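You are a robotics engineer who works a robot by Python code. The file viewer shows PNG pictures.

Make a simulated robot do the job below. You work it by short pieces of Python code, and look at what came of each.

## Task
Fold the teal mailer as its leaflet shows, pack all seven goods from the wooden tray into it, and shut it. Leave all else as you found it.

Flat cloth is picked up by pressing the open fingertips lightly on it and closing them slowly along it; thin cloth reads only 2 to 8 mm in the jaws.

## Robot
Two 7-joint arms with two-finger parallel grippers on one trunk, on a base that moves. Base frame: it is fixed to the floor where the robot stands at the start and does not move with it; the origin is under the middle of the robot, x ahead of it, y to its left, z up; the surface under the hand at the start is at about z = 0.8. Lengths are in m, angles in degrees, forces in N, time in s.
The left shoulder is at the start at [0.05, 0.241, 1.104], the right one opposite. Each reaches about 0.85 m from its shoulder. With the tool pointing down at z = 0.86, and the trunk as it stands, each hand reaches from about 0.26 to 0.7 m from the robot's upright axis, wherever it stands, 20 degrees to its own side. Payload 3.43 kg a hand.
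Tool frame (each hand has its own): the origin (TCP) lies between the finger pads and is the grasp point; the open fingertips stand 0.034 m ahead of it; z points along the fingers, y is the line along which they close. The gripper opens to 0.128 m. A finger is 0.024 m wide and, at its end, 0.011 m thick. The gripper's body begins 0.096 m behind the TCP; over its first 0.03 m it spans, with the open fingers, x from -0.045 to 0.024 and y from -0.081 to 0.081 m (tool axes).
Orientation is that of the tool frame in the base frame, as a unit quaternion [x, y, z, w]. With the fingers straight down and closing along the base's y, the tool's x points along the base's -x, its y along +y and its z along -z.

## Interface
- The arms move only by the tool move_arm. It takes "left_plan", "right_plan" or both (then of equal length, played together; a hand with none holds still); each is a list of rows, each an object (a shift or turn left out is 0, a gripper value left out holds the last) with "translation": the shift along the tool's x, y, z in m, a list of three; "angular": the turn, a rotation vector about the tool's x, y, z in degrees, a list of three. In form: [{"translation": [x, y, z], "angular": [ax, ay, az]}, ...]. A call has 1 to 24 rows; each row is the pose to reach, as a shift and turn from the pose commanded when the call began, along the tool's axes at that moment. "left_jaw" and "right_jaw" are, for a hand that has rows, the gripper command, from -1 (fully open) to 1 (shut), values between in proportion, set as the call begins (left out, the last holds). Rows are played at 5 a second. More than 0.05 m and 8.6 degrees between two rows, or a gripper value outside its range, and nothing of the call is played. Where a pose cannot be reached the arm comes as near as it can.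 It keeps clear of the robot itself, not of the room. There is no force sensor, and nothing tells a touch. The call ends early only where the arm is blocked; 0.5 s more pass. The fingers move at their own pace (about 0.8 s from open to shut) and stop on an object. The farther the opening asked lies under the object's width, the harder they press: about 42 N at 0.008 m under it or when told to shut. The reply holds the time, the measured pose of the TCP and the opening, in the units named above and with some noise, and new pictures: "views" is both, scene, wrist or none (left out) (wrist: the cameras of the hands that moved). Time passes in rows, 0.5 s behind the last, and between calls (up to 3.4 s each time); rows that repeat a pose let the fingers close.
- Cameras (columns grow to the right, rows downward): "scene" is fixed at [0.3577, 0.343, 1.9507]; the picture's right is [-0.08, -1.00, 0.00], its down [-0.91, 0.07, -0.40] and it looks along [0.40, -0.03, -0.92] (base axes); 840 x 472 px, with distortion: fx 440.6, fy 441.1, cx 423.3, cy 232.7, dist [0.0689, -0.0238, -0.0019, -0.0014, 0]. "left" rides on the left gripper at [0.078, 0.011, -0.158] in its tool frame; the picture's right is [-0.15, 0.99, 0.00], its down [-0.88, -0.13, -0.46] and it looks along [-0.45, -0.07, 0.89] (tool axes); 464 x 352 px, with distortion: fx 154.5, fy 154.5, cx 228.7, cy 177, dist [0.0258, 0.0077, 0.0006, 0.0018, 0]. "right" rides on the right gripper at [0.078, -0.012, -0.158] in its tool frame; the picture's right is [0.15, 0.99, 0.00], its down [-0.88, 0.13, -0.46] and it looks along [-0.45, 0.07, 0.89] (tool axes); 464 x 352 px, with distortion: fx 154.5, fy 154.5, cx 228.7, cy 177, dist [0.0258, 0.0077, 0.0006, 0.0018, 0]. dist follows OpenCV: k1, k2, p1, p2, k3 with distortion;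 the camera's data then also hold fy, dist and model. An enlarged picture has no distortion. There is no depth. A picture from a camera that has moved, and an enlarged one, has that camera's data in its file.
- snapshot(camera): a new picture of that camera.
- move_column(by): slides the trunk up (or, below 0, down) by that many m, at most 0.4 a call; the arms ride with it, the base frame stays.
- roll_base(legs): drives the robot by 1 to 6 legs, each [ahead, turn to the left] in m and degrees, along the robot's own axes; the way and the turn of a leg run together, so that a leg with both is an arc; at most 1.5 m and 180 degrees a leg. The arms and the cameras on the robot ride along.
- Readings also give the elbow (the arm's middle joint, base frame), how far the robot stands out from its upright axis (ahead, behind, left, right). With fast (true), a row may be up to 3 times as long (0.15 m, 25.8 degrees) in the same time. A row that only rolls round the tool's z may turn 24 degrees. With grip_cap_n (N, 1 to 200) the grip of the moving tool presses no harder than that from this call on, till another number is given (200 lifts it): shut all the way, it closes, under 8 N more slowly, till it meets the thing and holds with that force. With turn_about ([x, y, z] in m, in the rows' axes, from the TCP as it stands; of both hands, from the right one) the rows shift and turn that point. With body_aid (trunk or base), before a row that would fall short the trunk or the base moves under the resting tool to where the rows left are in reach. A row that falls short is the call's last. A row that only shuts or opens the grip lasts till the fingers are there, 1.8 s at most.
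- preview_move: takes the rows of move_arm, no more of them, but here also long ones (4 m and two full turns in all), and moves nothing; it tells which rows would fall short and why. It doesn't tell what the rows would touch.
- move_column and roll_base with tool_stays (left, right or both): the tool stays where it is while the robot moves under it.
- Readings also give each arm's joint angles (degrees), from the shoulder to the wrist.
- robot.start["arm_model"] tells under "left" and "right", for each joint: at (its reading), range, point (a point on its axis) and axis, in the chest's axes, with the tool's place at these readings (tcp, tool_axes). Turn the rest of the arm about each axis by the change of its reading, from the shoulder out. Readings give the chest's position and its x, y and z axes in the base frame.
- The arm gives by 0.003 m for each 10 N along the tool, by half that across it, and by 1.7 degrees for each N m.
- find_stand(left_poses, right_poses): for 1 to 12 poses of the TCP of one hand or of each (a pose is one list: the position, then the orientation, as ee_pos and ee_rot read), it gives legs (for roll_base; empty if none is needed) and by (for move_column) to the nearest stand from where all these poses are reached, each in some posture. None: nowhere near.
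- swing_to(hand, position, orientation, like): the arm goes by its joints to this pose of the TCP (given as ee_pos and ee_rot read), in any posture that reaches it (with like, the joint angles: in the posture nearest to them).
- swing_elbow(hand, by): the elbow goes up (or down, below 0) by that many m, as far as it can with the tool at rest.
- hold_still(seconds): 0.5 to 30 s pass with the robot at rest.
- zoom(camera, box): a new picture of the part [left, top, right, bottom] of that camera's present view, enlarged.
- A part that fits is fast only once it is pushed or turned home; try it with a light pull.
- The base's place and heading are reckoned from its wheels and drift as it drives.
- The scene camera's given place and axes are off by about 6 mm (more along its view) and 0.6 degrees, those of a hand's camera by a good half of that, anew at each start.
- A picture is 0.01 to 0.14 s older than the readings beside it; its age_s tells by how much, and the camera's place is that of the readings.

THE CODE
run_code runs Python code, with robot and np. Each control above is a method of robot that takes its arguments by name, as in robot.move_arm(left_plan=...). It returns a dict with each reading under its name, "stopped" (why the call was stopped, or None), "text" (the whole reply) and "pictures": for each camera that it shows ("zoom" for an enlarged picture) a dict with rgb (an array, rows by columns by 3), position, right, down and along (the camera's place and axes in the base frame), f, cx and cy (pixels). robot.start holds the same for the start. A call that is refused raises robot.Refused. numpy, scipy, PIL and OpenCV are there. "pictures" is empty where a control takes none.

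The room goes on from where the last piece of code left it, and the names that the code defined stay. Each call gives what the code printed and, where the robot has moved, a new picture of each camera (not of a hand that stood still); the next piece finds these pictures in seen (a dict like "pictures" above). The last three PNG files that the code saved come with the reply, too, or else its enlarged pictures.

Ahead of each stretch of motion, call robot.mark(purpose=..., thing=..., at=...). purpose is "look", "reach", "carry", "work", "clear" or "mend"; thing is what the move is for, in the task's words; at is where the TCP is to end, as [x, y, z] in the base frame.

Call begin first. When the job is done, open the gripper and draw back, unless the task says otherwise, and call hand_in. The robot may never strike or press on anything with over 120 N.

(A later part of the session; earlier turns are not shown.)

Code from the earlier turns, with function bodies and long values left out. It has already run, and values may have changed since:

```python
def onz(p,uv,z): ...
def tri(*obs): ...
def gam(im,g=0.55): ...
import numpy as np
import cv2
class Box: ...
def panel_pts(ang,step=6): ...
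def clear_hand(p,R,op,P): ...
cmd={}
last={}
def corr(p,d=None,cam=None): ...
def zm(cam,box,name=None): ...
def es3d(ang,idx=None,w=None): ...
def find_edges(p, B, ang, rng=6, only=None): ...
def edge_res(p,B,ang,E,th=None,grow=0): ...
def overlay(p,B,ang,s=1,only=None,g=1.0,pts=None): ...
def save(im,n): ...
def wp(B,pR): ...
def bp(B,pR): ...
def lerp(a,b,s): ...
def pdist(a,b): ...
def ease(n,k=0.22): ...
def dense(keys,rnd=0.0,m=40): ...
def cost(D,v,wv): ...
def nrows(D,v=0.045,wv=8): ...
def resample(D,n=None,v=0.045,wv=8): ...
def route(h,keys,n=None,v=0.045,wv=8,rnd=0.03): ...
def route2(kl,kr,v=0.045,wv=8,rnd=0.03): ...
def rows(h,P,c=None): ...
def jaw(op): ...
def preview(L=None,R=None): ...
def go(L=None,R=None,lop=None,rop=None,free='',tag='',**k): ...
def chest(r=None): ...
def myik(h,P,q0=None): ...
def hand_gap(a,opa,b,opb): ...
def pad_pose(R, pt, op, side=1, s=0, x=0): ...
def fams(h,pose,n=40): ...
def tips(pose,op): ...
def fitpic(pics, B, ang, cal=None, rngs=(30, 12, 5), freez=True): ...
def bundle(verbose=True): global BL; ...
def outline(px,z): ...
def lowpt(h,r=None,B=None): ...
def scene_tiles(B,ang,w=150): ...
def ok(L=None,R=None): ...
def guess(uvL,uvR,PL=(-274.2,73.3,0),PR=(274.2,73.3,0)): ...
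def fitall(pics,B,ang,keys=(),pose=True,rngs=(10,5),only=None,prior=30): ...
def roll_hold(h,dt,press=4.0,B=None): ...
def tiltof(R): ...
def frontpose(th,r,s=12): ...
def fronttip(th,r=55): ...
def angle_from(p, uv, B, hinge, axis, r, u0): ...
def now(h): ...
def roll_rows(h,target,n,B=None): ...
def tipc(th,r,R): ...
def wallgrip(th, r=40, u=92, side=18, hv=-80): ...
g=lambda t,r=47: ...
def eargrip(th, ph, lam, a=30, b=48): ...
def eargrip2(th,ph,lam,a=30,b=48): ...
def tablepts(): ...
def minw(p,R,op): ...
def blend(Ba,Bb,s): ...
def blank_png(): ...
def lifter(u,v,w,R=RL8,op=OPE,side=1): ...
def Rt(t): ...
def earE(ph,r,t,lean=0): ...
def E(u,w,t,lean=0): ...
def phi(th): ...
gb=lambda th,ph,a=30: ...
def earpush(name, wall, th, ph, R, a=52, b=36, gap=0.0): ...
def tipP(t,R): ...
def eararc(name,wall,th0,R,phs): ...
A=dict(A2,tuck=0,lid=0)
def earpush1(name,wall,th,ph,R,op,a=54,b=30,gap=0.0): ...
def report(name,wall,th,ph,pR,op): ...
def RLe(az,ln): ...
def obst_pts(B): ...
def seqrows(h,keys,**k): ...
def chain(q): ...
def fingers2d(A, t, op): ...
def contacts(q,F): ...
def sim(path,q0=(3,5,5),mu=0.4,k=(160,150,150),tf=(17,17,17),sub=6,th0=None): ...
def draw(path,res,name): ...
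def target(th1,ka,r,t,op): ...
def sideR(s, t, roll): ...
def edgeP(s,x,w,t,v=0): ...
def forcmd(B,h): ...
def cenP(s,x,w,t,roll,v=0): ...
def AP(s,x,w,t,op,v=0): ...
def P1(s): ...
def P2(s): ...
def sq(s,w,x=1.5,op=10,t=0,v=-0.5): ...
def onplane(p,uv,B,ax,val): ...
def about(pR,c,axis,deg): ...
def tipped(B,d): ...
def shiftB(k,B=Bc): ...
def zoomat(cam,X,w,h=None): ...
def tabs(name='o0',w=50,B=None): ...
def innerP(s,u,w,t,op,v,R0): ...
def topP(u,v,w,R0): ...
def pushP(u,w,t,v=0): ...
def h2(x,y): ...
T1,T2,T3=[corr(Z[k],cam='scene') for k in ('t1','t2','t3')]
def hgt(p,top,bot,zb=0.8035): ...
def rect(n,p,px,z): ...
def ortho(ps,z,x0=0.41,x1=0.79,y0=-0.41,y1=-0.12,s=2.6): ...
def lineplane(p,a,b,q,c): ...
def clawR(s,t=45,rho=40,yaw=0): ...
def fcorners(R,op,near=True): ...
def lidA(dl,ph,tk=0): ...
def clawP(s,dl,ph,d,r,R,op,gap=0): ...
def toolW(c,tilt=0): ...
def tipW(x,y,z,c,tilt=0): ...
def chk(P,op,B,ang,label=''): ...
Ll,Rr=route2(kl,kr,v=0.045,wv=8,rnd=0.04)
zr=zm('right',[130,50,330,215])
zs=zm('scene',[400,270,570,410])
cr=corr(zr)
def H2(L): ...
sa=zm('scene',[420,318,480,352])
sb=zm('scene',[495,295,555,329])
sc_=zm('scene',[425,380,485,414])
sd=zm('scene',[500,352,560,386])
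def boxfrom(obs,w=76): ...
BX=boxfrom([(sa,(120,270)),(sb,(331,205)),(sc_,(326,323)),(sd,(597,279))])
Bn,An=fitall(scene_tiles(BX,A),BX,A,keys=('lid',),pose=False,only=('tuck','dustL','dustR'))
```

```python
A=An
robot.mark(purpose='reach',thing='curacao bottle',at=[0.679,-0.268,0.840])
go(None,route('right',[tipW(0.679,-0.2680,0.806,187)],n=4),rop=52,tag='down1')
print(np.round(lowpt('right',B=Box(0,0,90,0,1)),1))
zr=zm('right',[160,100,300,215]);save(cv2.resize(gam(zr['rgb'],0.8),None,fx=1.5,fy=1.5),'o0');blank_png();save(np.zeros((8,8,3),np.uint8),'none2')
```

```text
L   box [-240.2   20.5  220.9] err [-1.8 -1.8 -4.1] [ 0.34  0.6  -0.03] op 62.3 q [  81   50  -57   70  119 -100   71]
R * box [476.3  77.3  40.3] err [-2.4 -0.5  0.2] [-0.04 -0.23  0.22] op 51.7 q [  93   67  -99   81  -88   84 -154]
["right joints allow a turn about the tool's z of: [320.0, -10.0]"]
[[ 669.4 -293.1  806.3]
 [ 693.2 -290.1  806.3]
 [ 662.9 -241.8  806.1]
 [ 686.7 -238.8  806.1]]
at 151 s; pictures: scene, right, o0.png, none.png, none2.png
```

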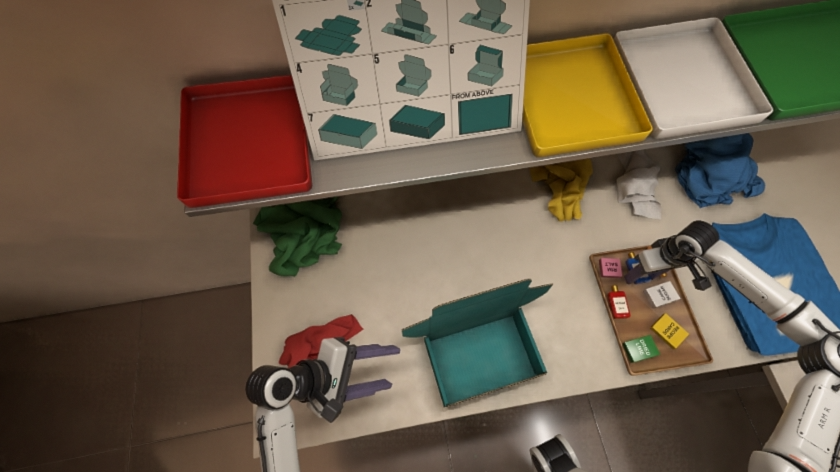

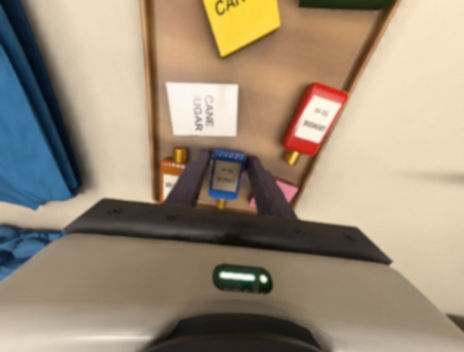

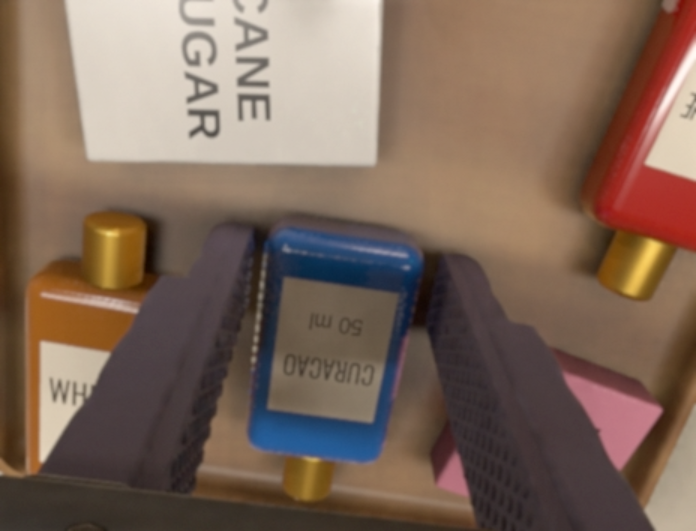

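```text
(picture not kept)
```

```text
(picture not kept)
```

```python
HB=BX.hd
def tipB(u,v,w,c): 
    p=BX.w((u,v,w));return tipW(p[0],p[1],p[2],c+BX.hd)
def objpts(xr,yr,zr):
    g=np.meshgrid(np.linspace(*xr,8),np.linspace(*yr,8),np.array(zr,float));return np.stack([x.ravel() for x in g],1)
from scipy.spatial import cKDTree
def chk2(P,op,obj=None):
    pp=panel_pts(A,4);wp_=np.vstack([v for k,v in pp.items() if k!='floor']);kd=cKDTree(wp_);Dn=dense([cmd['right']]+P,0,3)
    hc=[clear_hand(*bp(BX,r),op,wp_) for r in Dn];i=int(np.argmin([x[0] for x in hc]));print('rows',len(P),'hand',hc[i],'at',i/3,end=' ')
    if obj is not None:
        oc=[kd.query(obj@bp(BX,r)[1].T+bp(BX,r)[0])[0].min() for r in Dn];print('obj %.1f at %.1f'%(min(oc),np.argmin(oc)/3),end=' ')
    print('gapL',hand_gap(P[-1],op,cmd['left'],62))
def grip(op,thing):
    go(None,[cmd['right']],rop=op,tag='grip '+thing);return last['right_grip_width']*1000
def carry_keys(dst,c1,hi=106):
    p,R=cmd['right'];t=p+R[:,2]*0.034;c0=np.degrees(np.arctan2(R[1,0],R[0,0]))%360;c1w=c1+BX.hd;tb=BX.b(t)
    ks=[tipW(t[0],t[1],t[2]+0.045,c0)]
    f=0.35;m=BX.w((tb[0]+(200-tb[0])*f,tb[1]+(min(dst[1],0)-12-tb[1])*f,hi));ks.append(tipW(*m,c0+(c1w-c0)*0.25))
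    ks.append(tipW(*BX.w((200,min(dst[1],0)-12,hi+3)),c0+(c1w-c0)*0.85))
    ks.append(tipB(min(dst[0]+12,55),dst[1]-3,hi,c1));ks.append(tipB(dst[0],dst[1],dst[2]+35,c1));ks.append(tipB(*dst,c1));return ks
w=grip(32,'curacao')
ks=carry_keys((-50,-8,7),180)
Rr=route('right',ks,v=0.045,rnd=0.035);chk2(Rr,42,objpts((-71,18),(-21,21),(17,37)))
if 36<w<45 and ok(None,Rr):
    robot.mark(purpose='carry',thing='curacao bottle',at=[float(x) for x in Rr[-1][0]])
    go(None,Rr,tag='carry cur')
print(np.round(lowpt('right'),1))
zr=zm('right',[140,80,320,215]);save(cv2.resize(gam(zr['rgb'],0.7),None,fx=1.5,fy=1.5),'o0')
zl=zoomat('left',BX.w((-50,0,20)),70);save(cv2.resize(gam(zl['rgb'],0.6),None,fx=1.5,fy=1.5),'o1');blank_png()
```

```text
L   box [-240.4   20.3  220.7] err [-2.1 -1.9 -4.3] [ 0.24  0.57 -0.07] op 62.3 q [  81   50  -57   70  119 -100   71]
R * box [477.5  78.4  41.6] err [-1.2  0.6  1.5] [-0.04 -0.23  0.22] op 41.0 q [  93   67  -99   81  -88   84 -154]
["right joints allow a turn about the tool's z of: [320.0, -10.0]"]
rows 19 hand (30.2, 'f+1') at 18.0 obj 17.2 at 19.0 gapL (75.0, 'body2')
L   box [-240.3   20.6  220.4] err [-1.9 -1.7 -4.6] [ 0.24  0.57 -0.07] op 62.3 q [  81   50  -57   70  119 -101   71]
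R * box [-50.1  -8.6  41.2] err [-0.1 -0.6  0.1] [-0.1   0.13 -0.2 ] op 41.2 q [ 92  -1 -98  74 -85  83 -99]
["right joints allow a turn about the tool's z of: [270.0, -70.0]"]
[[-29.6 -20.8   7.1]
 [-29.5   3.3   7.1]
 [-70.9 -20.6   7.2]
 [-70.8   3.4   7.1]]
at 156 s; pictures: scene, right, o0.png, o1.png, none.png
```

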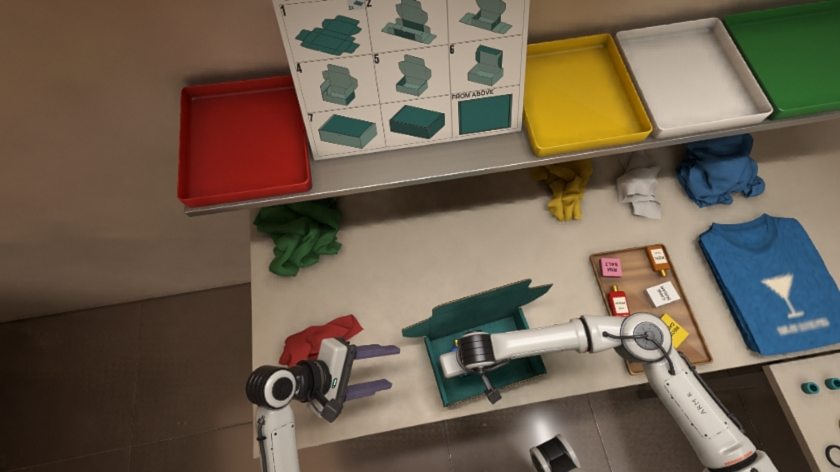

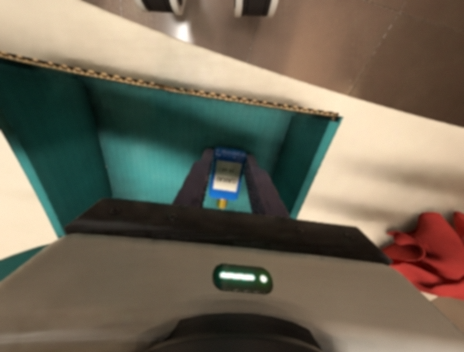

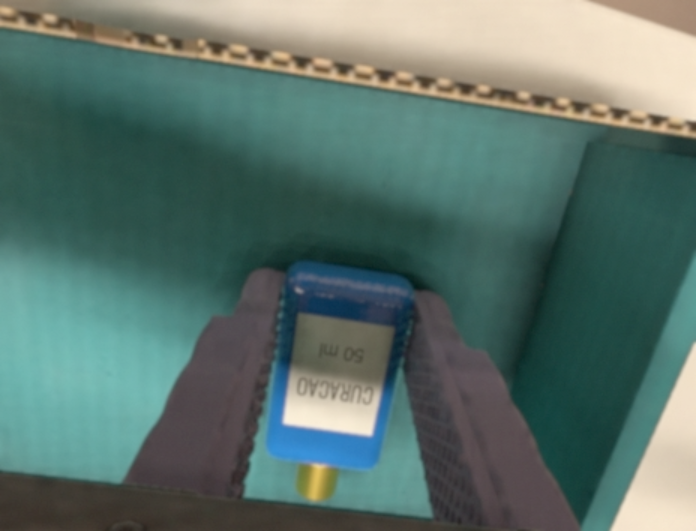

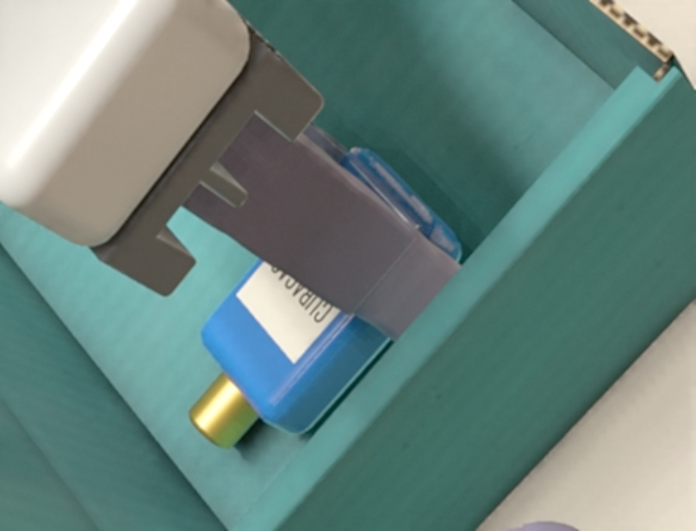

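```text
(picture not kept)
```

```python
def back_keys(x,y,z,c,hi=100,via=None):
    p,R=cmd['right'];t=p+R[:,2]*0.034;c0=np.degrees(np.arctan2(R[1,0],R[0,0]))%360;tb=BX.b(t)
    ks=[tipW(t[0],t[1],t[2]+0.035,c0),tipW(*BX.w((min(tb[0]+14,55),min(tb[1],0)-3,hi)),c0),tipW(*BX.w((200,-10,hi+3)),c0+(c-c0)*0.25)]
    d=BX.b((x,y,z));ks.append(tipW(*BX.w((200+(d[0]-200)*0.8,-10+(d[1]+10)*0.8,hi-8)),c0+(c-c0)*0.9))
    return ks+[tipW(x,y,z+0.04,c),tipW(x,y,z,c)]
def release_reach(op,ks,thing_left,thing,at=None):
    Rr=route('right',ks,v=0.045,rnd=0.035);chk2(Rr,op)
    if not ok(None,Rr): return False
    robot.mark(purpose='reach',thing=thing,at=[float(x) for x in (Rr[-1][0] if at is None else at)])
    return go(None,[cmd['right']]+Rr,rop=op,tag='to '+thing)
W0=Box(0,0,90,0,1)
release_reach(54,back_keys(0.724,-0.3245,0.8155,183.6),'curacao','whisky bottle')
print(np.round(lowpt('right',B=W0),1))
zr=zm('right',[160,100,300,215]);save(cv2.resize(gam(zr['rgb'],0.7),None,fx=1.5,fy=1.5),'o0')
zs=zm('scene',[400,270,570,410]);save(gam(zs['rgb'],0.7),'o1');blank_png()
```

```text
rows 20 hand (24.2, 'f+1') at 0.0 gapL (660.2, 'body2')
L   box [-240.4   20.6  220.4] err [-2.  -1.6 -4.6] [ 0.24  0.57 -0.07] op 62.3 q [  81   50  -57   70  119 -100   71]
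R * box [542.2 107.3  50.6] err [-1.8 -2.   0.9] [-0.29 -0.29  0.18] op 54.0 q [  92   63  -98   62  -87   86 -165]
["right joints allow a turn about the tool's z of: [330.0, 0.0]"]
[[ 711.4 -351.1  816.6]
 [ 735.3 -349.6  816.5]
 [ 707.8 -297.3  816.3]
 [ 731.8 -295.7  816.2]]
at 162 s; pictures: scene, right, o0.png, o1.png, none.png
```

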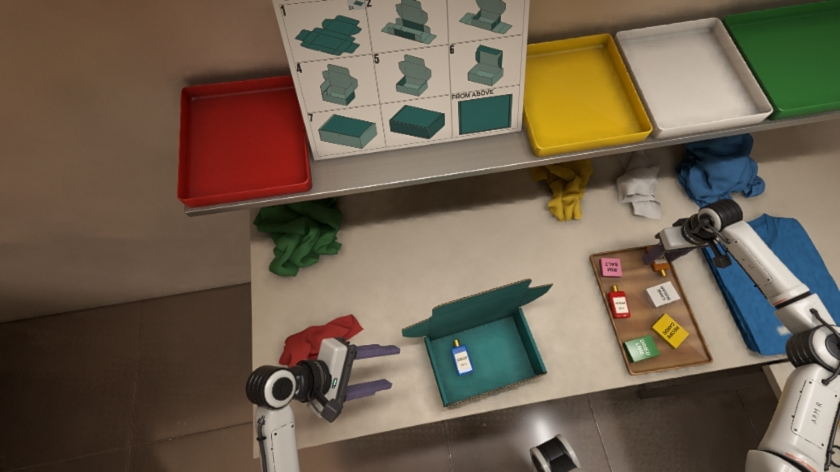

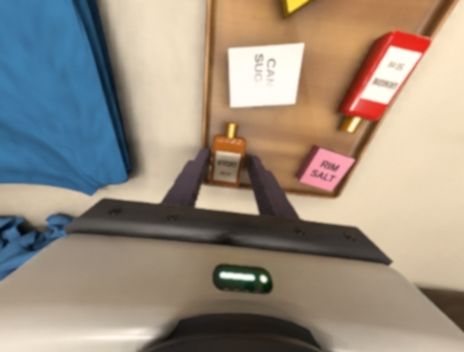

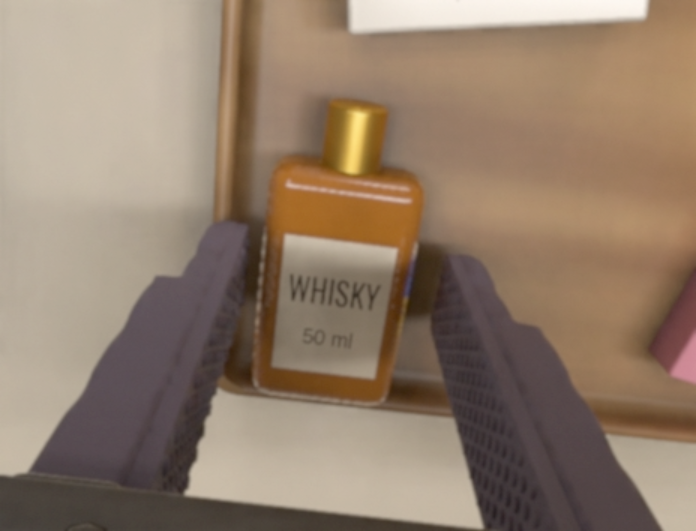

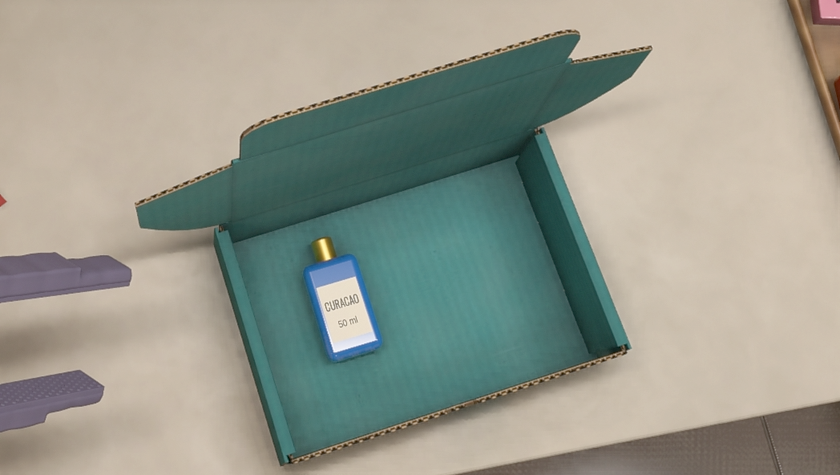

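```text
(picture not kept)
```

```python
robot.mark(purpose='reach',thing='whisky bottle',at=[0.7235,-0.315,0.841])
go(None,[tipW(0.7238,-0.320,0.8155,183.6),tipW(0.7235,-0.3155,0.815,183.6),tipW(0.7235,-0.3150,0.811,183.6),tipW(0.7235,-0.3165,0.807,183.6)],tag='nudge whisky')
print(np.round(lowpt('right',B=W0),1))
w=grip(32,'whisky');z0=lowpt('right',B=W0)[:,2].mean();print(w,z0)
ks=carry_keys((52,4,z0-800-0.8),180)
Rr=route('right',ks,v=0.045,rnd=0.035);chk2(Rr,42,objpts((-42,49),(-21,21),(17,37)))
if 36<w<45 and z0<812 and ok(None,Rr):
    robot.mark(purpose='carry',thing='whisky bottle',at=[float(x) for x in Rr[-1][0]])
    go(None,Rr,tag='carry whi')
print(np.round(lowpt('right'),1))
zr=zm('right',[140,80,320,215]);save(cv2.resize(gam(zr['rgb'],0.7),None,fx=1.5,fy=1.5),'o0')
zl=zoomat('left',BX.w((30,0,20)),70);save(cv2.resize(gam(zl['rgb'],0.6),None,fx=1.5,fy=1.5),'o1');blank_png()
```

```text
L   box [-240.3   20.6  220.4] err [-1.9 -1.7 -4.6] [ 0.24  0.57 -0.07] op 62.3 q [  81   50  -57   70  119 -100   71]
R * box [533.4 109.4  41.9] err [-2.6 -1.1  0.8] [-0.18 -0.32  0.18] op 54.0 q [  91   62  -98   62  -87   85 -164]
["right joints allow a turn about the tool's z of: [330.0, 0.0]"]
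[[ 711.5 -342.1  808. ]
 [ 735.5 -340.6  807.9]
 [ 708.  -288.3  807.7]
 [ 731.9 -286.7  807.6]]
L   box [-240.3   20.6  220.4] err [-1.9 -1.7 -4.6] [ 0.24  0.57 -0.07] op 62.3 q [  81   50  -57   70  119 -100   71]
R * box [533.6 108.6  43.5] err [-2.4 -1.9  2.4] [-0.18 -0.32  0.18] op 40.9 q [  91   62  -98   62  -87   85 -164]
["right joints allow a turn about the tool's z of: [330.0, 0.0]"]
40.9 809.4006806125512
rows 18 hand (26.9, 'f-0') at 14.666666666666666 obj 28.7 at 13.3 gapL (172.2, 'body2')
L   box [-238.8   21.5  221.4] err [-0.5 -0.8 -3.6] [ 0.24  0.57 -0.07] op 62.3 q [  80   50  -57   70  119 -100   71]
R * box [51.1  5.1 42. ] err [-0.9  1.1 -0.7] [-0.14 -0.21  0.14] op 40.9 q [  93   17  -99   89  -87   82 -102]
["right joints allow a turn about the tool's z of: [270.0, -70.0]"]
[[71.8 -6.9  8. ]
 [71.8 17.1  8. ]
 [30.8 -7.   7.9]
 [30.7 17.   7.8]]
at 168 s; pictures: scene, right, o0.png, o1.png, none.png
```

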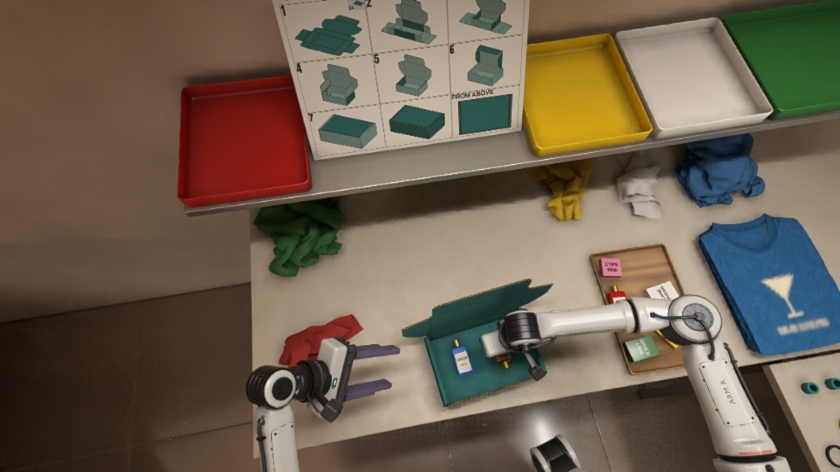

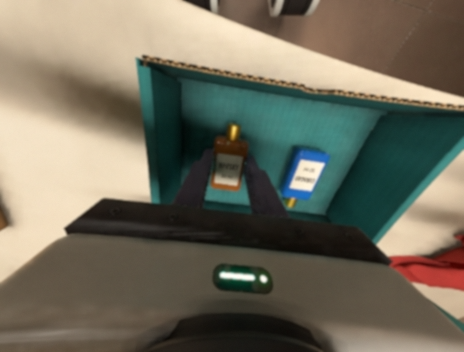

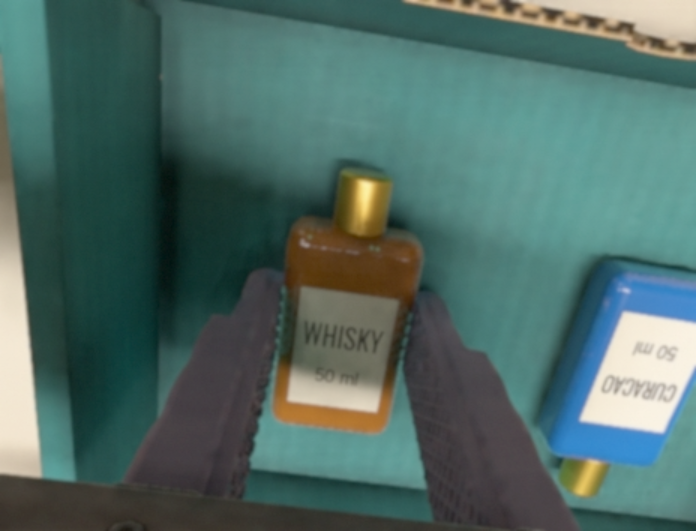

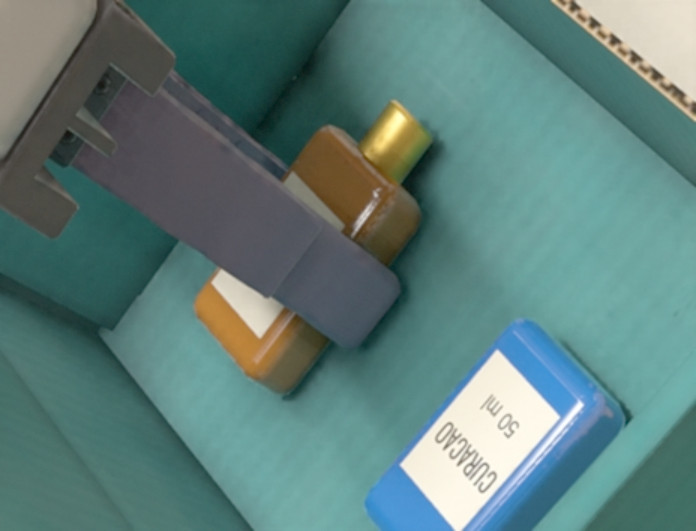

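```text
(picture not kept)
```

```python
def release_then_reach(op1,op2,ks,left_thing,thing):
    Rr=route('right',ks,v=0.045,rnd=0.035)
    k=next(i for i,r in enumerate(Rr) if BX.b(r[0])[2]-34>84)+1
    chk2(Rr[:k],op1);c0=cmd['right'];cmd['right']=Rr[k-1];chk2(Rr[k:],op2);cmd['right']=c0
    if not ok(None,Rr): return False
    robot.mark(purpose='clear',thing=left_thing,at=[float(x) for x in Rr[k-1][0]])
    if not go(None,[cmd['right']]+Rr[:k],rop=op1,tag='release '+left_thing): return False
    robot.mark(purpose='reach',thing=thing,at=[float(x) for x in Rr[-1][0]])
    return go(None,Rr[k:],rop=op2,tag='to '+thing)
release_then_reach(54,102,back_keys(0.6155,-0.1925,0.8065,89.5),'whisky bottle','grenadine bottle')
print(np.round(lowpt('right',B=W0),1))
zr=zm('right',[140,80,320,215]);save(cv2.resize(gam(zr['rgb'],0.7),None,fx=1.5,fy=1.5),'o0')
zs=zm('scene',[400,270,570,410]);save(gam(zs['rgb'],0.7),'o1');blank_png()
```

```text
rows 4 hand (20.3, 'f-0') at 3.6666666666666665 gapL (190.1, 'body')
rows 16 hand (22.2, 'f-0') at 0.0 gapL (473.3, 'cam')
L   box [-238.8   21.4  221.7] err [-0.5 -0.9 -3.3] [ 0.24  0.57 -0.07] op 62.3 q [  80   50  -57   70  119 -100   71]
R * box [ 67.4  -2.8 133.4] err [-1.2  0.4  2.5] [0.24 0.08 0.4 ] op 54.0 q [ 101   21  -93   94  -80   90 -100]
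["right joints allow a turn about the tool's z of: [300.0, -70.0]"]
L   box [-239.    20.8  221. ] err [-0.6 -1.4 -4. ] [ 0.34  0.6  -0.03] op 62.3 q [  81   50  -57   70  119 -101   71]
R * box [390.6  32.8  40.4] err [-0.   0.3 -0.2] [-0.45 -0.15 -0.15] op 101.9 q [  99   67 -106   99  -88   82  -38]
["right joints allow a turn about the tool's z of: [210.0, -130.0]"]
[[ 564.7 -180.   806.6]
 [ 564.5 -204.   806.7]
 [ 666.6 -181.1  805.9]
 [ 666.4 -205.1  806. ]]
at 173 s; pictures: scene, right, o0.png, o1.png, none.png
```

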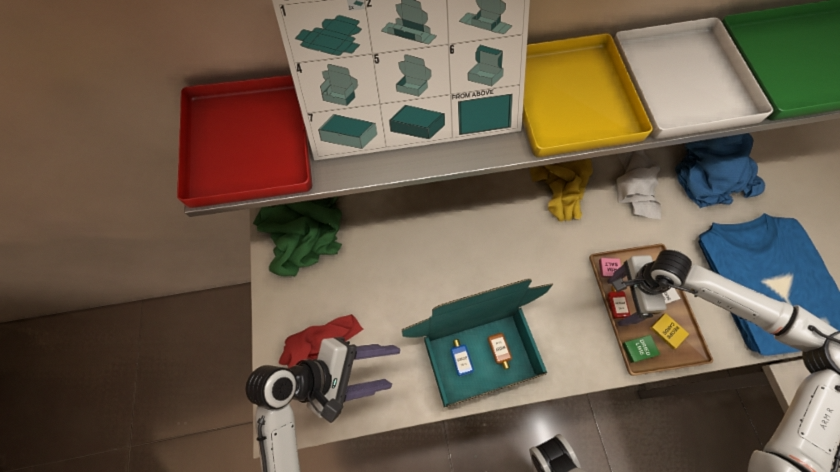

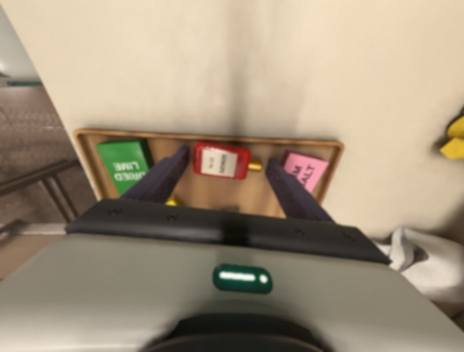

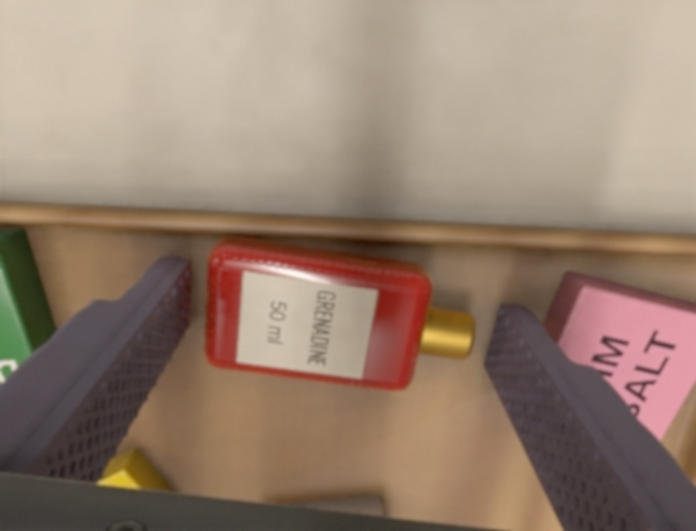

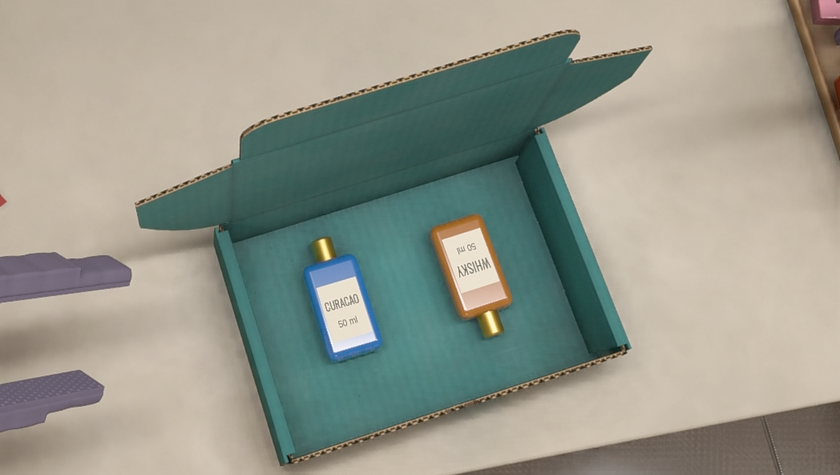

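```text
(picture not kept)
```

```python
w=grip(78,'grenadine');z0=lowpt('right',B=W0)[:,2].mean();print(w,z0)
ks=carry_keys((0.5,1,z0-800-0.8),90)
Rr=route('right',ks,v=0.045,rnd=0.035);chk2(Rr,88,objpts((-21,21),(-44,44),(17,37)))
if 82<w<94 and z0<812 and ok(None,Rr):
    robot.mark(purpose='carry',thing='grenadine bottle',at=[float(x) for x in Rr[-1][0]])
    go(None,Rr,tag='carry gren')
print(np.round(lowpt('right'),1))
zr=zm('right',[140,80,320,215]);save(cv2.resize(gam(zr['rgb'],0.7),None,fx=1.5,fy=1.5),'o0')
zl=zoomat('left',BX.w((0,0,20)),70);save(cv2.resize(gam(zl['rgb'],0.6),None,fx=1.5,fy=1.5),'o1');blank_png()
```

```text
L   box [-239.    20.8  220.8] err [-0.6 -1.4 -4.2] [ 0.24  0.57 -0.07] op 62.3 q [  81   50  -57   70  119 -101   71]
R * box [390.8  32.9  40.5] err [ 0.1  0.4 -0.1] [-0.35 -0.08 -0.15] op 85.2 q [  99   67 -106   99  -88   82  -38]
["right joints allow a turn about the tool's z of: [210.0, -130.0]"]
85.2 806.400680176846
rows 15 hand (16.1, 'body') at 15.0 obj 29.8 at 9.7 gapL (89.3, 'cam')
L   box [-239.    20.8  221. ] err [-0.6 -1.4 -4. ] [ 0.34  0.6  -0.03] op 62.3 q [  81   50  -57   70  119 -100   71]
R * box [-2.1  0.3 38.9] err [-2.6 -0.7 -0.8] [-0.43 -0.2   0.15] op 85.2 q [  95    7 -102   81  -83   80  -11]
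["right joints allow a turn about the tool's z of: [200.0, -160.0]"]
[[-13.9 -42.7   5.1]
 [ 10.2 -42.7   5.2]
 [-14.1  42.7   4.5]
 [  9.9  42.8   4.5]]
at 177 s; pictures: scene, right, o0.png, o1.png, none.png
```

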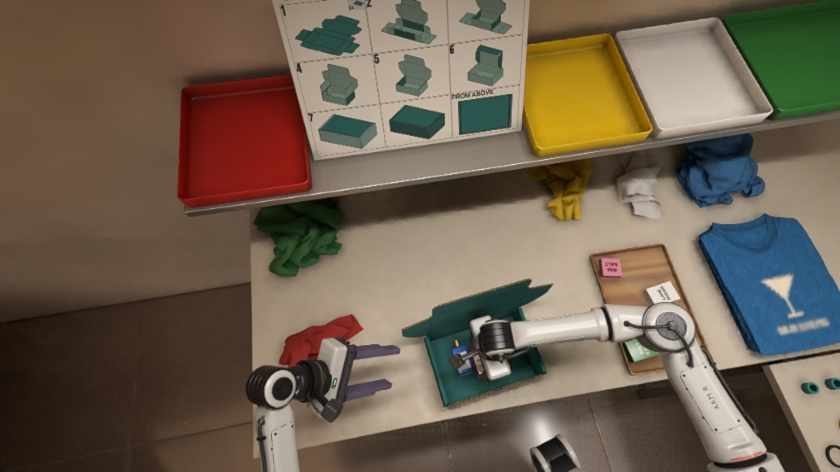

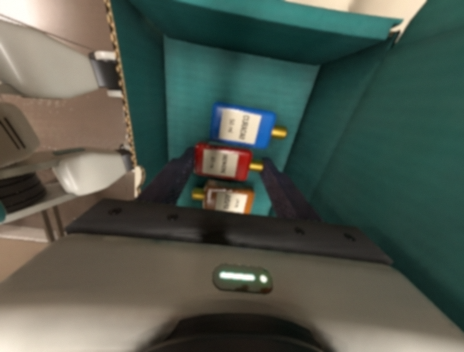

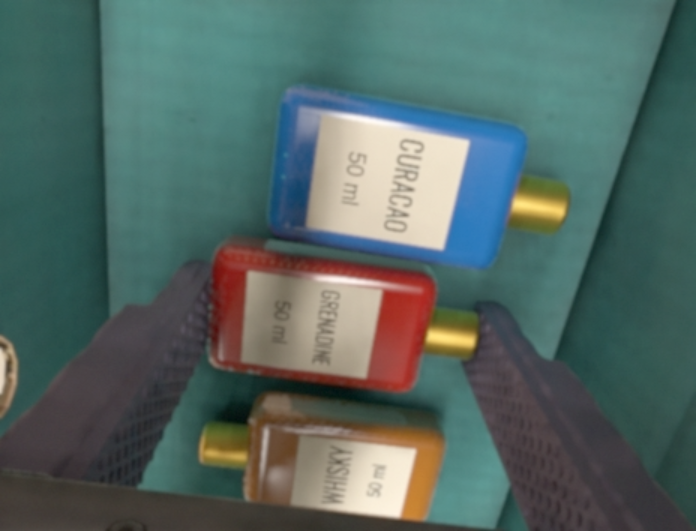

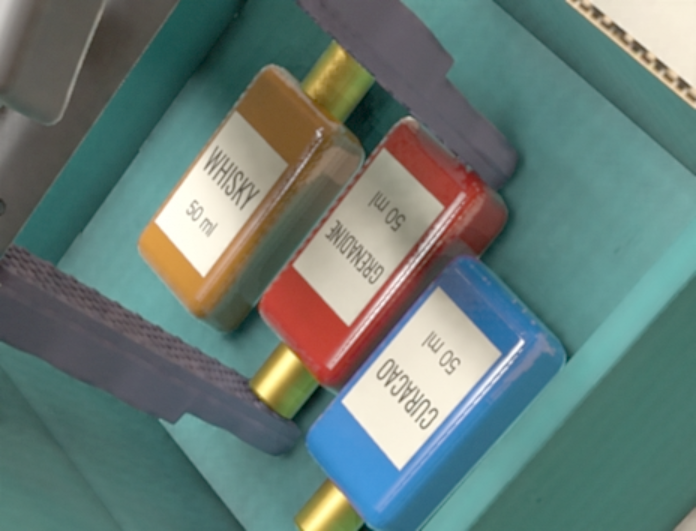

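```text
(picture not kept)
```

```python
release_then_reach(96,63,back_keys(0.4955,-0.2175,0.807,101.3),'grenadine bottle','dried lime')
print(np.round(lowpt('right',B=W0),1))
zr=zm('right',[140,80,320,215]);save(cv2.resize(gam(zr['rgb'],0.7),None,fx=1.5,fy=1.5),'o0')
zs=zm('scene',[430,320,550,400]);save(gam(zs['rgb'],0.7),'o1');blank_png()
```

```text
rows 4 hand (16.1, 'body') at 0.0 gapL (142.2, 'cam')
rows 11 hand (25.2, 'body') at 0.0 gapL (486.8, 'cam')
L   box [-239.2   20.9  220.7] err [-0.8 -1.4 -4.3] [ 0.24  0.57 -0.07] op 62.3 q [  80   50  -57   70  119 -100   71]
R * box [ 41.5  -3.3 136.4] err [-1.   0.8  2. ] [-0.09 -0.07  0.14] op 95.8 q [104  16 -97  89 -76  88 -12]
["right joints allow a turn about the tool's z of: [210.0, -160.0]"]
L   box [-239.    20.7  221. ] err [-0.7 -1.5 -4. ] [ 0.34  0.6  -0.03] op 62.3 q [  81   50  -57   70  119 -100   71]
R * box [388.7 -89.6  39.5] err [ 0.3  0.8 -1.6] [-0.2  -0.3   0.31] op 63.0 q [  98   85 -104  127  -93   85  -39]
["right joints allow a turn about the tool's z of: [210.0, -130.0]"]
[[ 463.  -212.4  805.4]
 [ 467.8 -235.9  805.6]
 [ 524.7 -199.7  805.2]
 [ 529.5 -223.2  805.4]]
at 182 s; pictures: scene, right, o0.png, o1.png, none.png
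```

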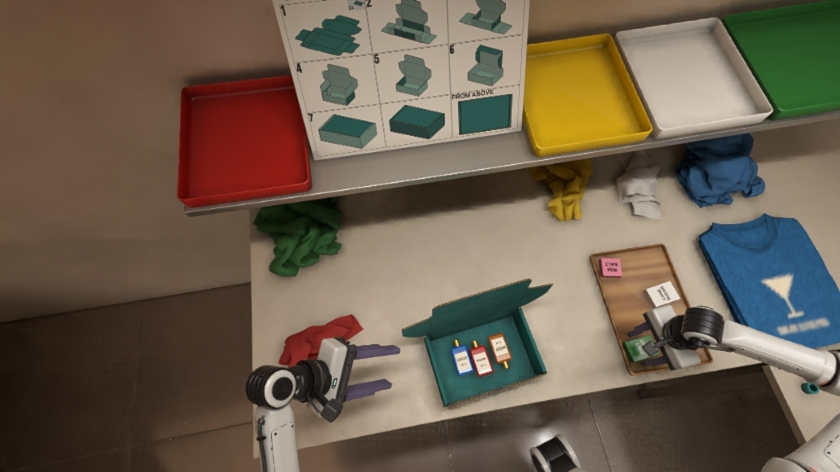

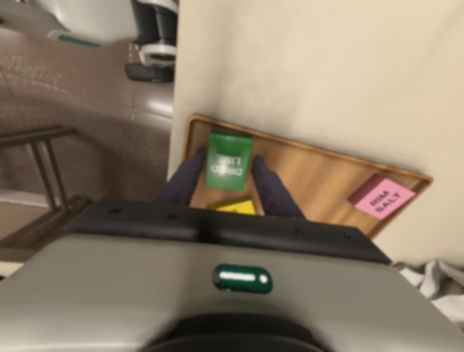

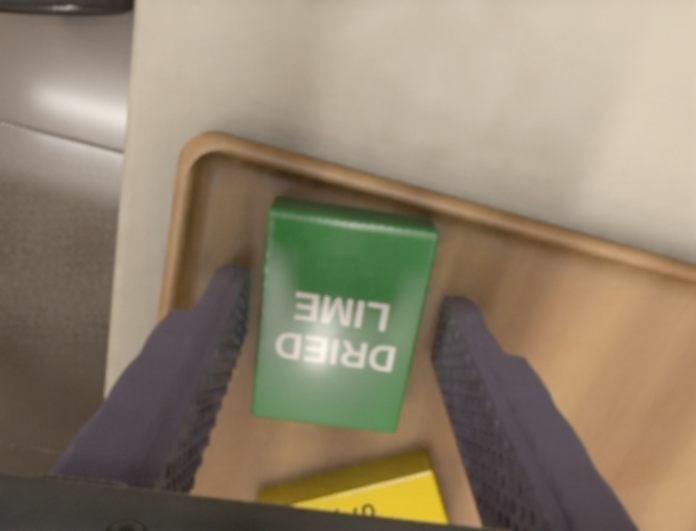

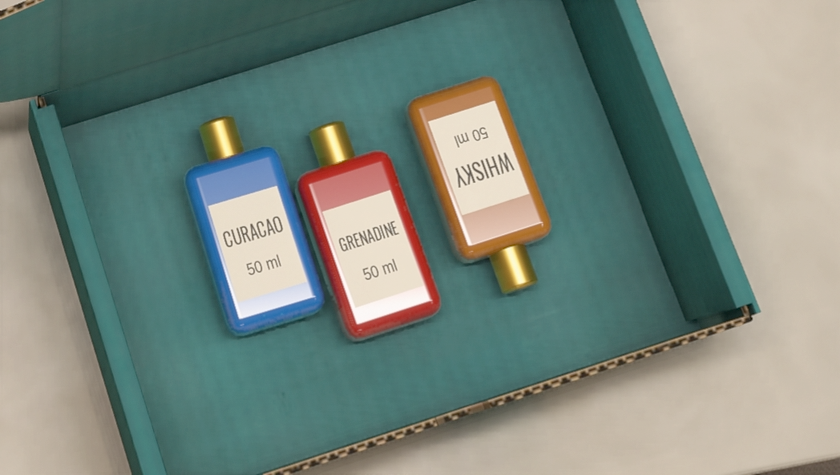

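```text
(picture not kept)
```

```python
def pick_place(name,wd,dst,c1,base,obj,opg=None):
    w=grip(opg or wd-8,name);z0=lowpt('right',B=W0)[:,2].mean();print(w,z0)
    ks=carry_keys((dst[0],dst[1],z0-803.3+base),c1)
    Rr=route('right',ks,v=0.045,rnd=0.035);chk2(Rr,wd,obj)
    if wd-5<w<wd+4 and z0<812 and ok(None,Rr):
        robot.mark(purpose='carry',thing=name,at=[float(x) for x in Rr[-1][0]])
        go(None,Rr,tag='carry '+name)
    print(np.round(lowpt('right'),1))
    zr=zm('right',[140,80,320,215]);save(cv2.resize(gam(zr['rgb'],0.7),None,fx=1.5,fy=1.5),'o0')
    zl=zoomat('left',BX.w((dst[0],0,base+10)),70);save(cv2.resize(gam(zl['rgb'],0.6),None,fx=1.5,fy=1.5),'o1');blank_png()
pick_place('dried lime',49,(-36,3),90,22.5,objpts((-35,35),(-25,25),(17,37)))
```

```text
L   box [-239.    20.8  220.9] err [-0.6 -1.4 -4.1] [ 0.24  0.57 -0.07] op 62.3 q [  81   50  -57   70  119 -100   71]
R * box [388.6 -89.6  39.4] err [ 0.2  0.8 -1.7] [-0.2  -0.3   0.31] op 47.9 q [  98   85 -104  127  -93   85  -39]
["right joints allow a turn about the tool's z of: [210.0, -130.0]"]
47.9 805.3006799598824
rows 15 hand (14.9, 'body') at 15.0 obj 29.8 at 9.7 gapL (53.3, 'cam')
L   box [-239.    20.6  221. ] err [-0.7 -1.6 -4. ] [ 0.34  0.6  -0.03] op 62.3 q [  81   50  -57   70  119 -100   71]
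R * box [-36.9   1.2  59.7] err [-0.9 -1.8  1.1] [-0.09 -0.07 -0.01] op 48.0 q [  96    1 -101   74  -81   82  -11]
["right joints allow a turn about the tool's z of: [190.0, -160.0]"]
[[-48.9 -22.9  25.6]
 [-24.8 -22.9  25.6]
 [-48.9  25.2  25.5]
 [-24.8  25.2  25.6]]
at 186 s; pictures: scene, right, o0.png, o1.png, none.png
```

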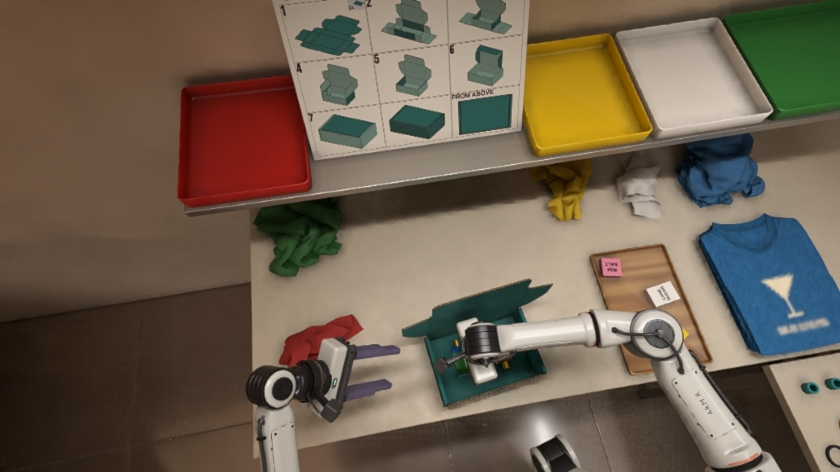

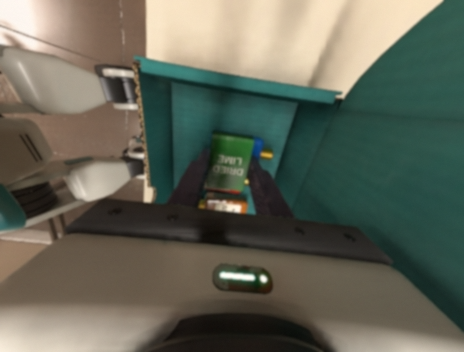

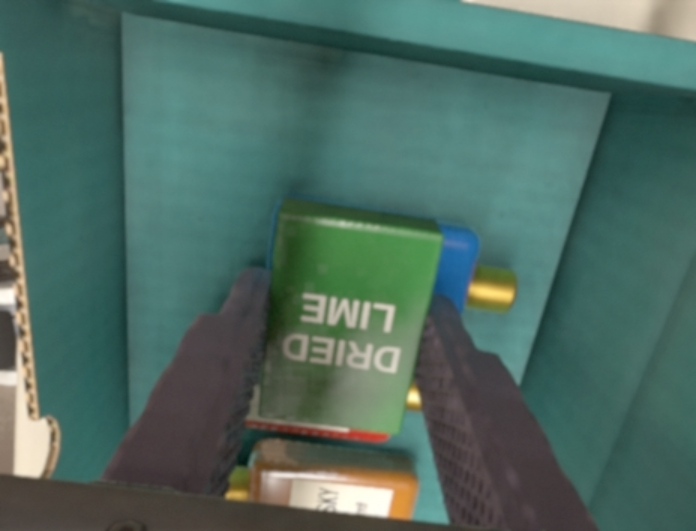

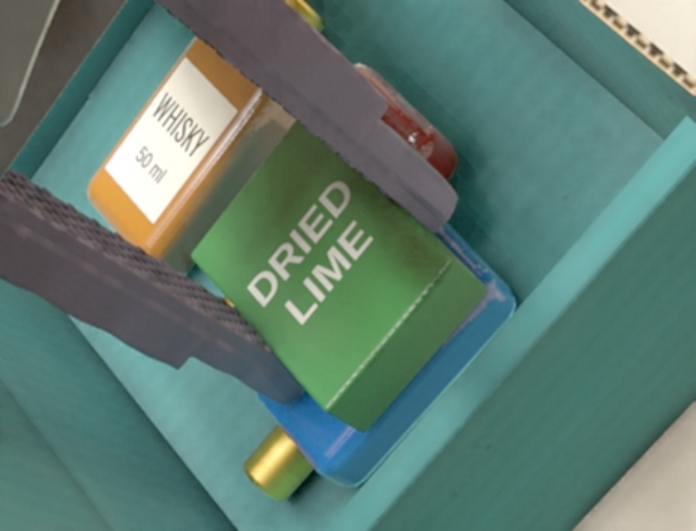

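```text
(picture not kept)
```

```python
release_reach(62,back_keys(0.628,-0.308,0.8075,104.6),'dried lime','cane sugar')
print(np.round(lowpt('right',B=W0),1))
zr=zm('right',[140,80,320,215]);save(cv2.resize(gam(zr['rgb'],0.7),None,fx=1.5,fy=1.5),'o0')
zs=zm('scene',[430,320,550,400]);save(gam(zs['rgb'],0.7),'o1');blank_png()
```

```text
rows 18 hand (14.9, 'body') at 0.0 gapL (591.6, 'cam')
L   box [-239.1   20.7  220.9] err [-0.7 -1.5 -4.1] [ 0.34  0.6  -0.03] op 62.3 q [  81   50  -57   70  119 -100   71]
R * box [504.3  19.9  41.8] err [-2.2  0.9  0.2] [-0.09 -0.07 -0.22] op 61.5 q [  99   79 -106   93  -89   83  -71]
["right joints allow a turn about the tool's z of: [240.0, -100.0]"]
[[ 595.6 -301.8  807.7]
 [ 601.6 -325.   807.8]
 [ 655.2 -286.5  807.6]
 [ 661.1 -309.7  807.7]]
at 191 s; pictures: scene, right, o0.png, o1.png, none.png
```

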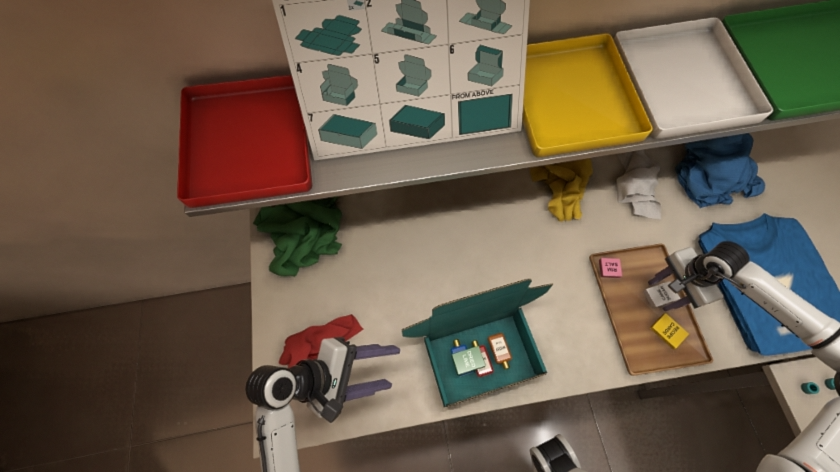

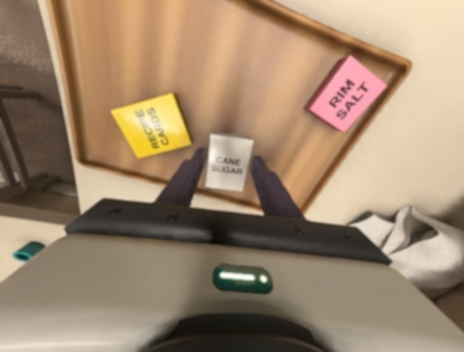

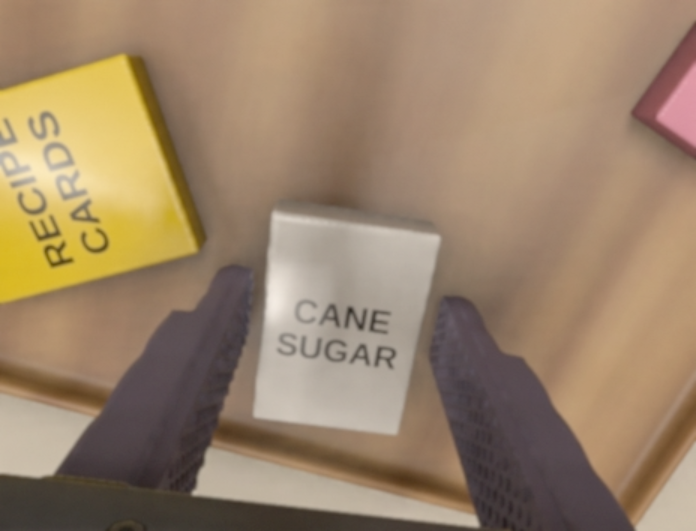

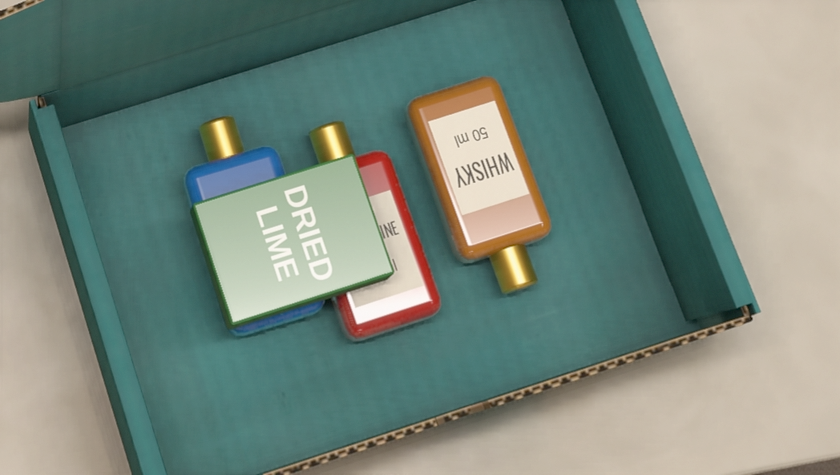

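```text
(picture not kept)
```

```python
pick_place('cane sugar',49,(38.5,3),90,22.5,objpts((-37,33),(-25,25),(19,38)))
```

```text
L   box [-239.    20.8  220.9] err [-0.6 -1.4 -4.1] [ 0.24  0.57 -0.07] op 62.3 q [  81   50  -57   70  119 -100   71]
R * box [505.8  19.7  41.7] err [-0.6  0.6  0.1] [-0.09 -0.07 -0.22] op 49.0 q [  99   79 -106   93  -89   83  -71]
["right joints allow a turn about the tool's z of: [240.0, -100.0]"]
49.0 807.6000680088412
rows 16 hand (15.1, 'body') at 16.0 obj 24.7 at 12.3 gapL (126.6, 'cam')
L   box [-239.    20.8  220.9] err [-0.6 -1.4 -4.1] [ 0.34  0.6  -0.03] op 62.3 q [  81   50  -57   70  119 -100   71]
R * box [37.3  0.4 62.2] err [-1.2 -2.6  1.3] [-0.23  0.11  0.08] op 49.0 q [  98   15 -102   89  -82   81  -11]
["right joints allow a turn about the tool's z of: [200.0, -160.0]"]
[[ 25.2 -24.4  28.2]
 [ 49.3 -24.3  28.2]
 [ 25.2  24.8  28. ]
 [ 49.2  24.8  28. ]]
at 196 s; pictures: scene, right, o0.png, o1.png, none.png
```

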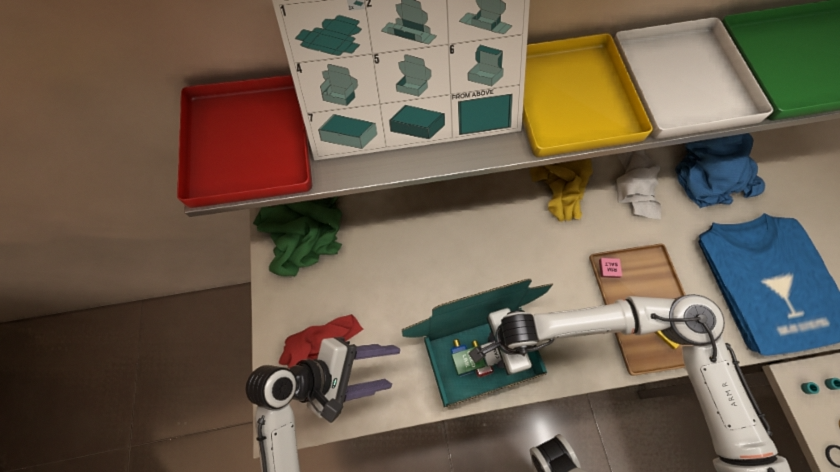

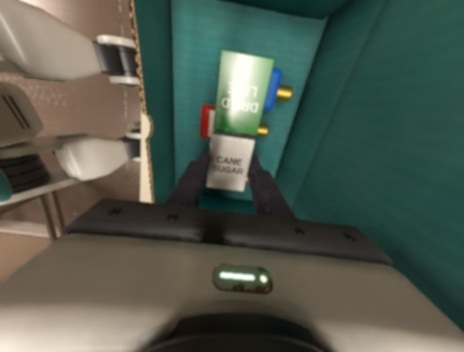

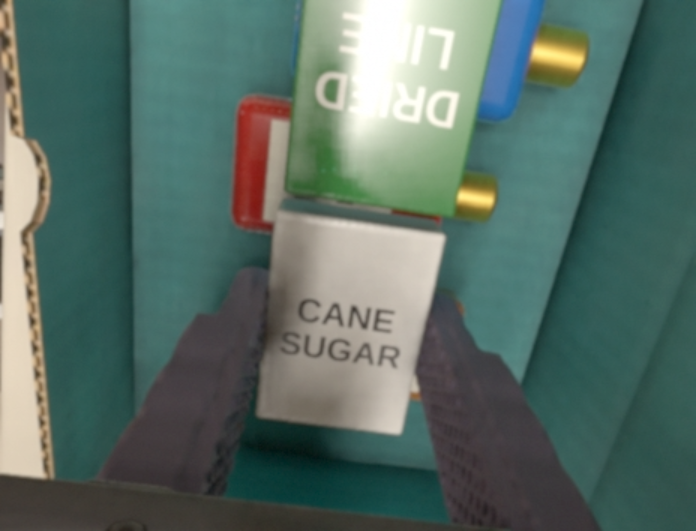

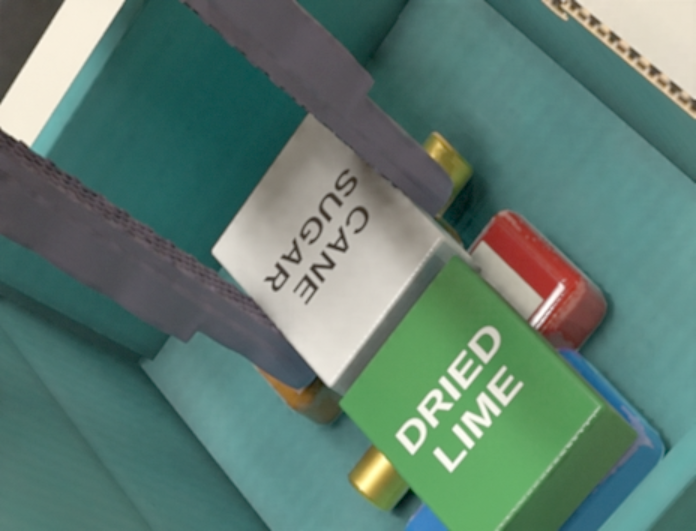

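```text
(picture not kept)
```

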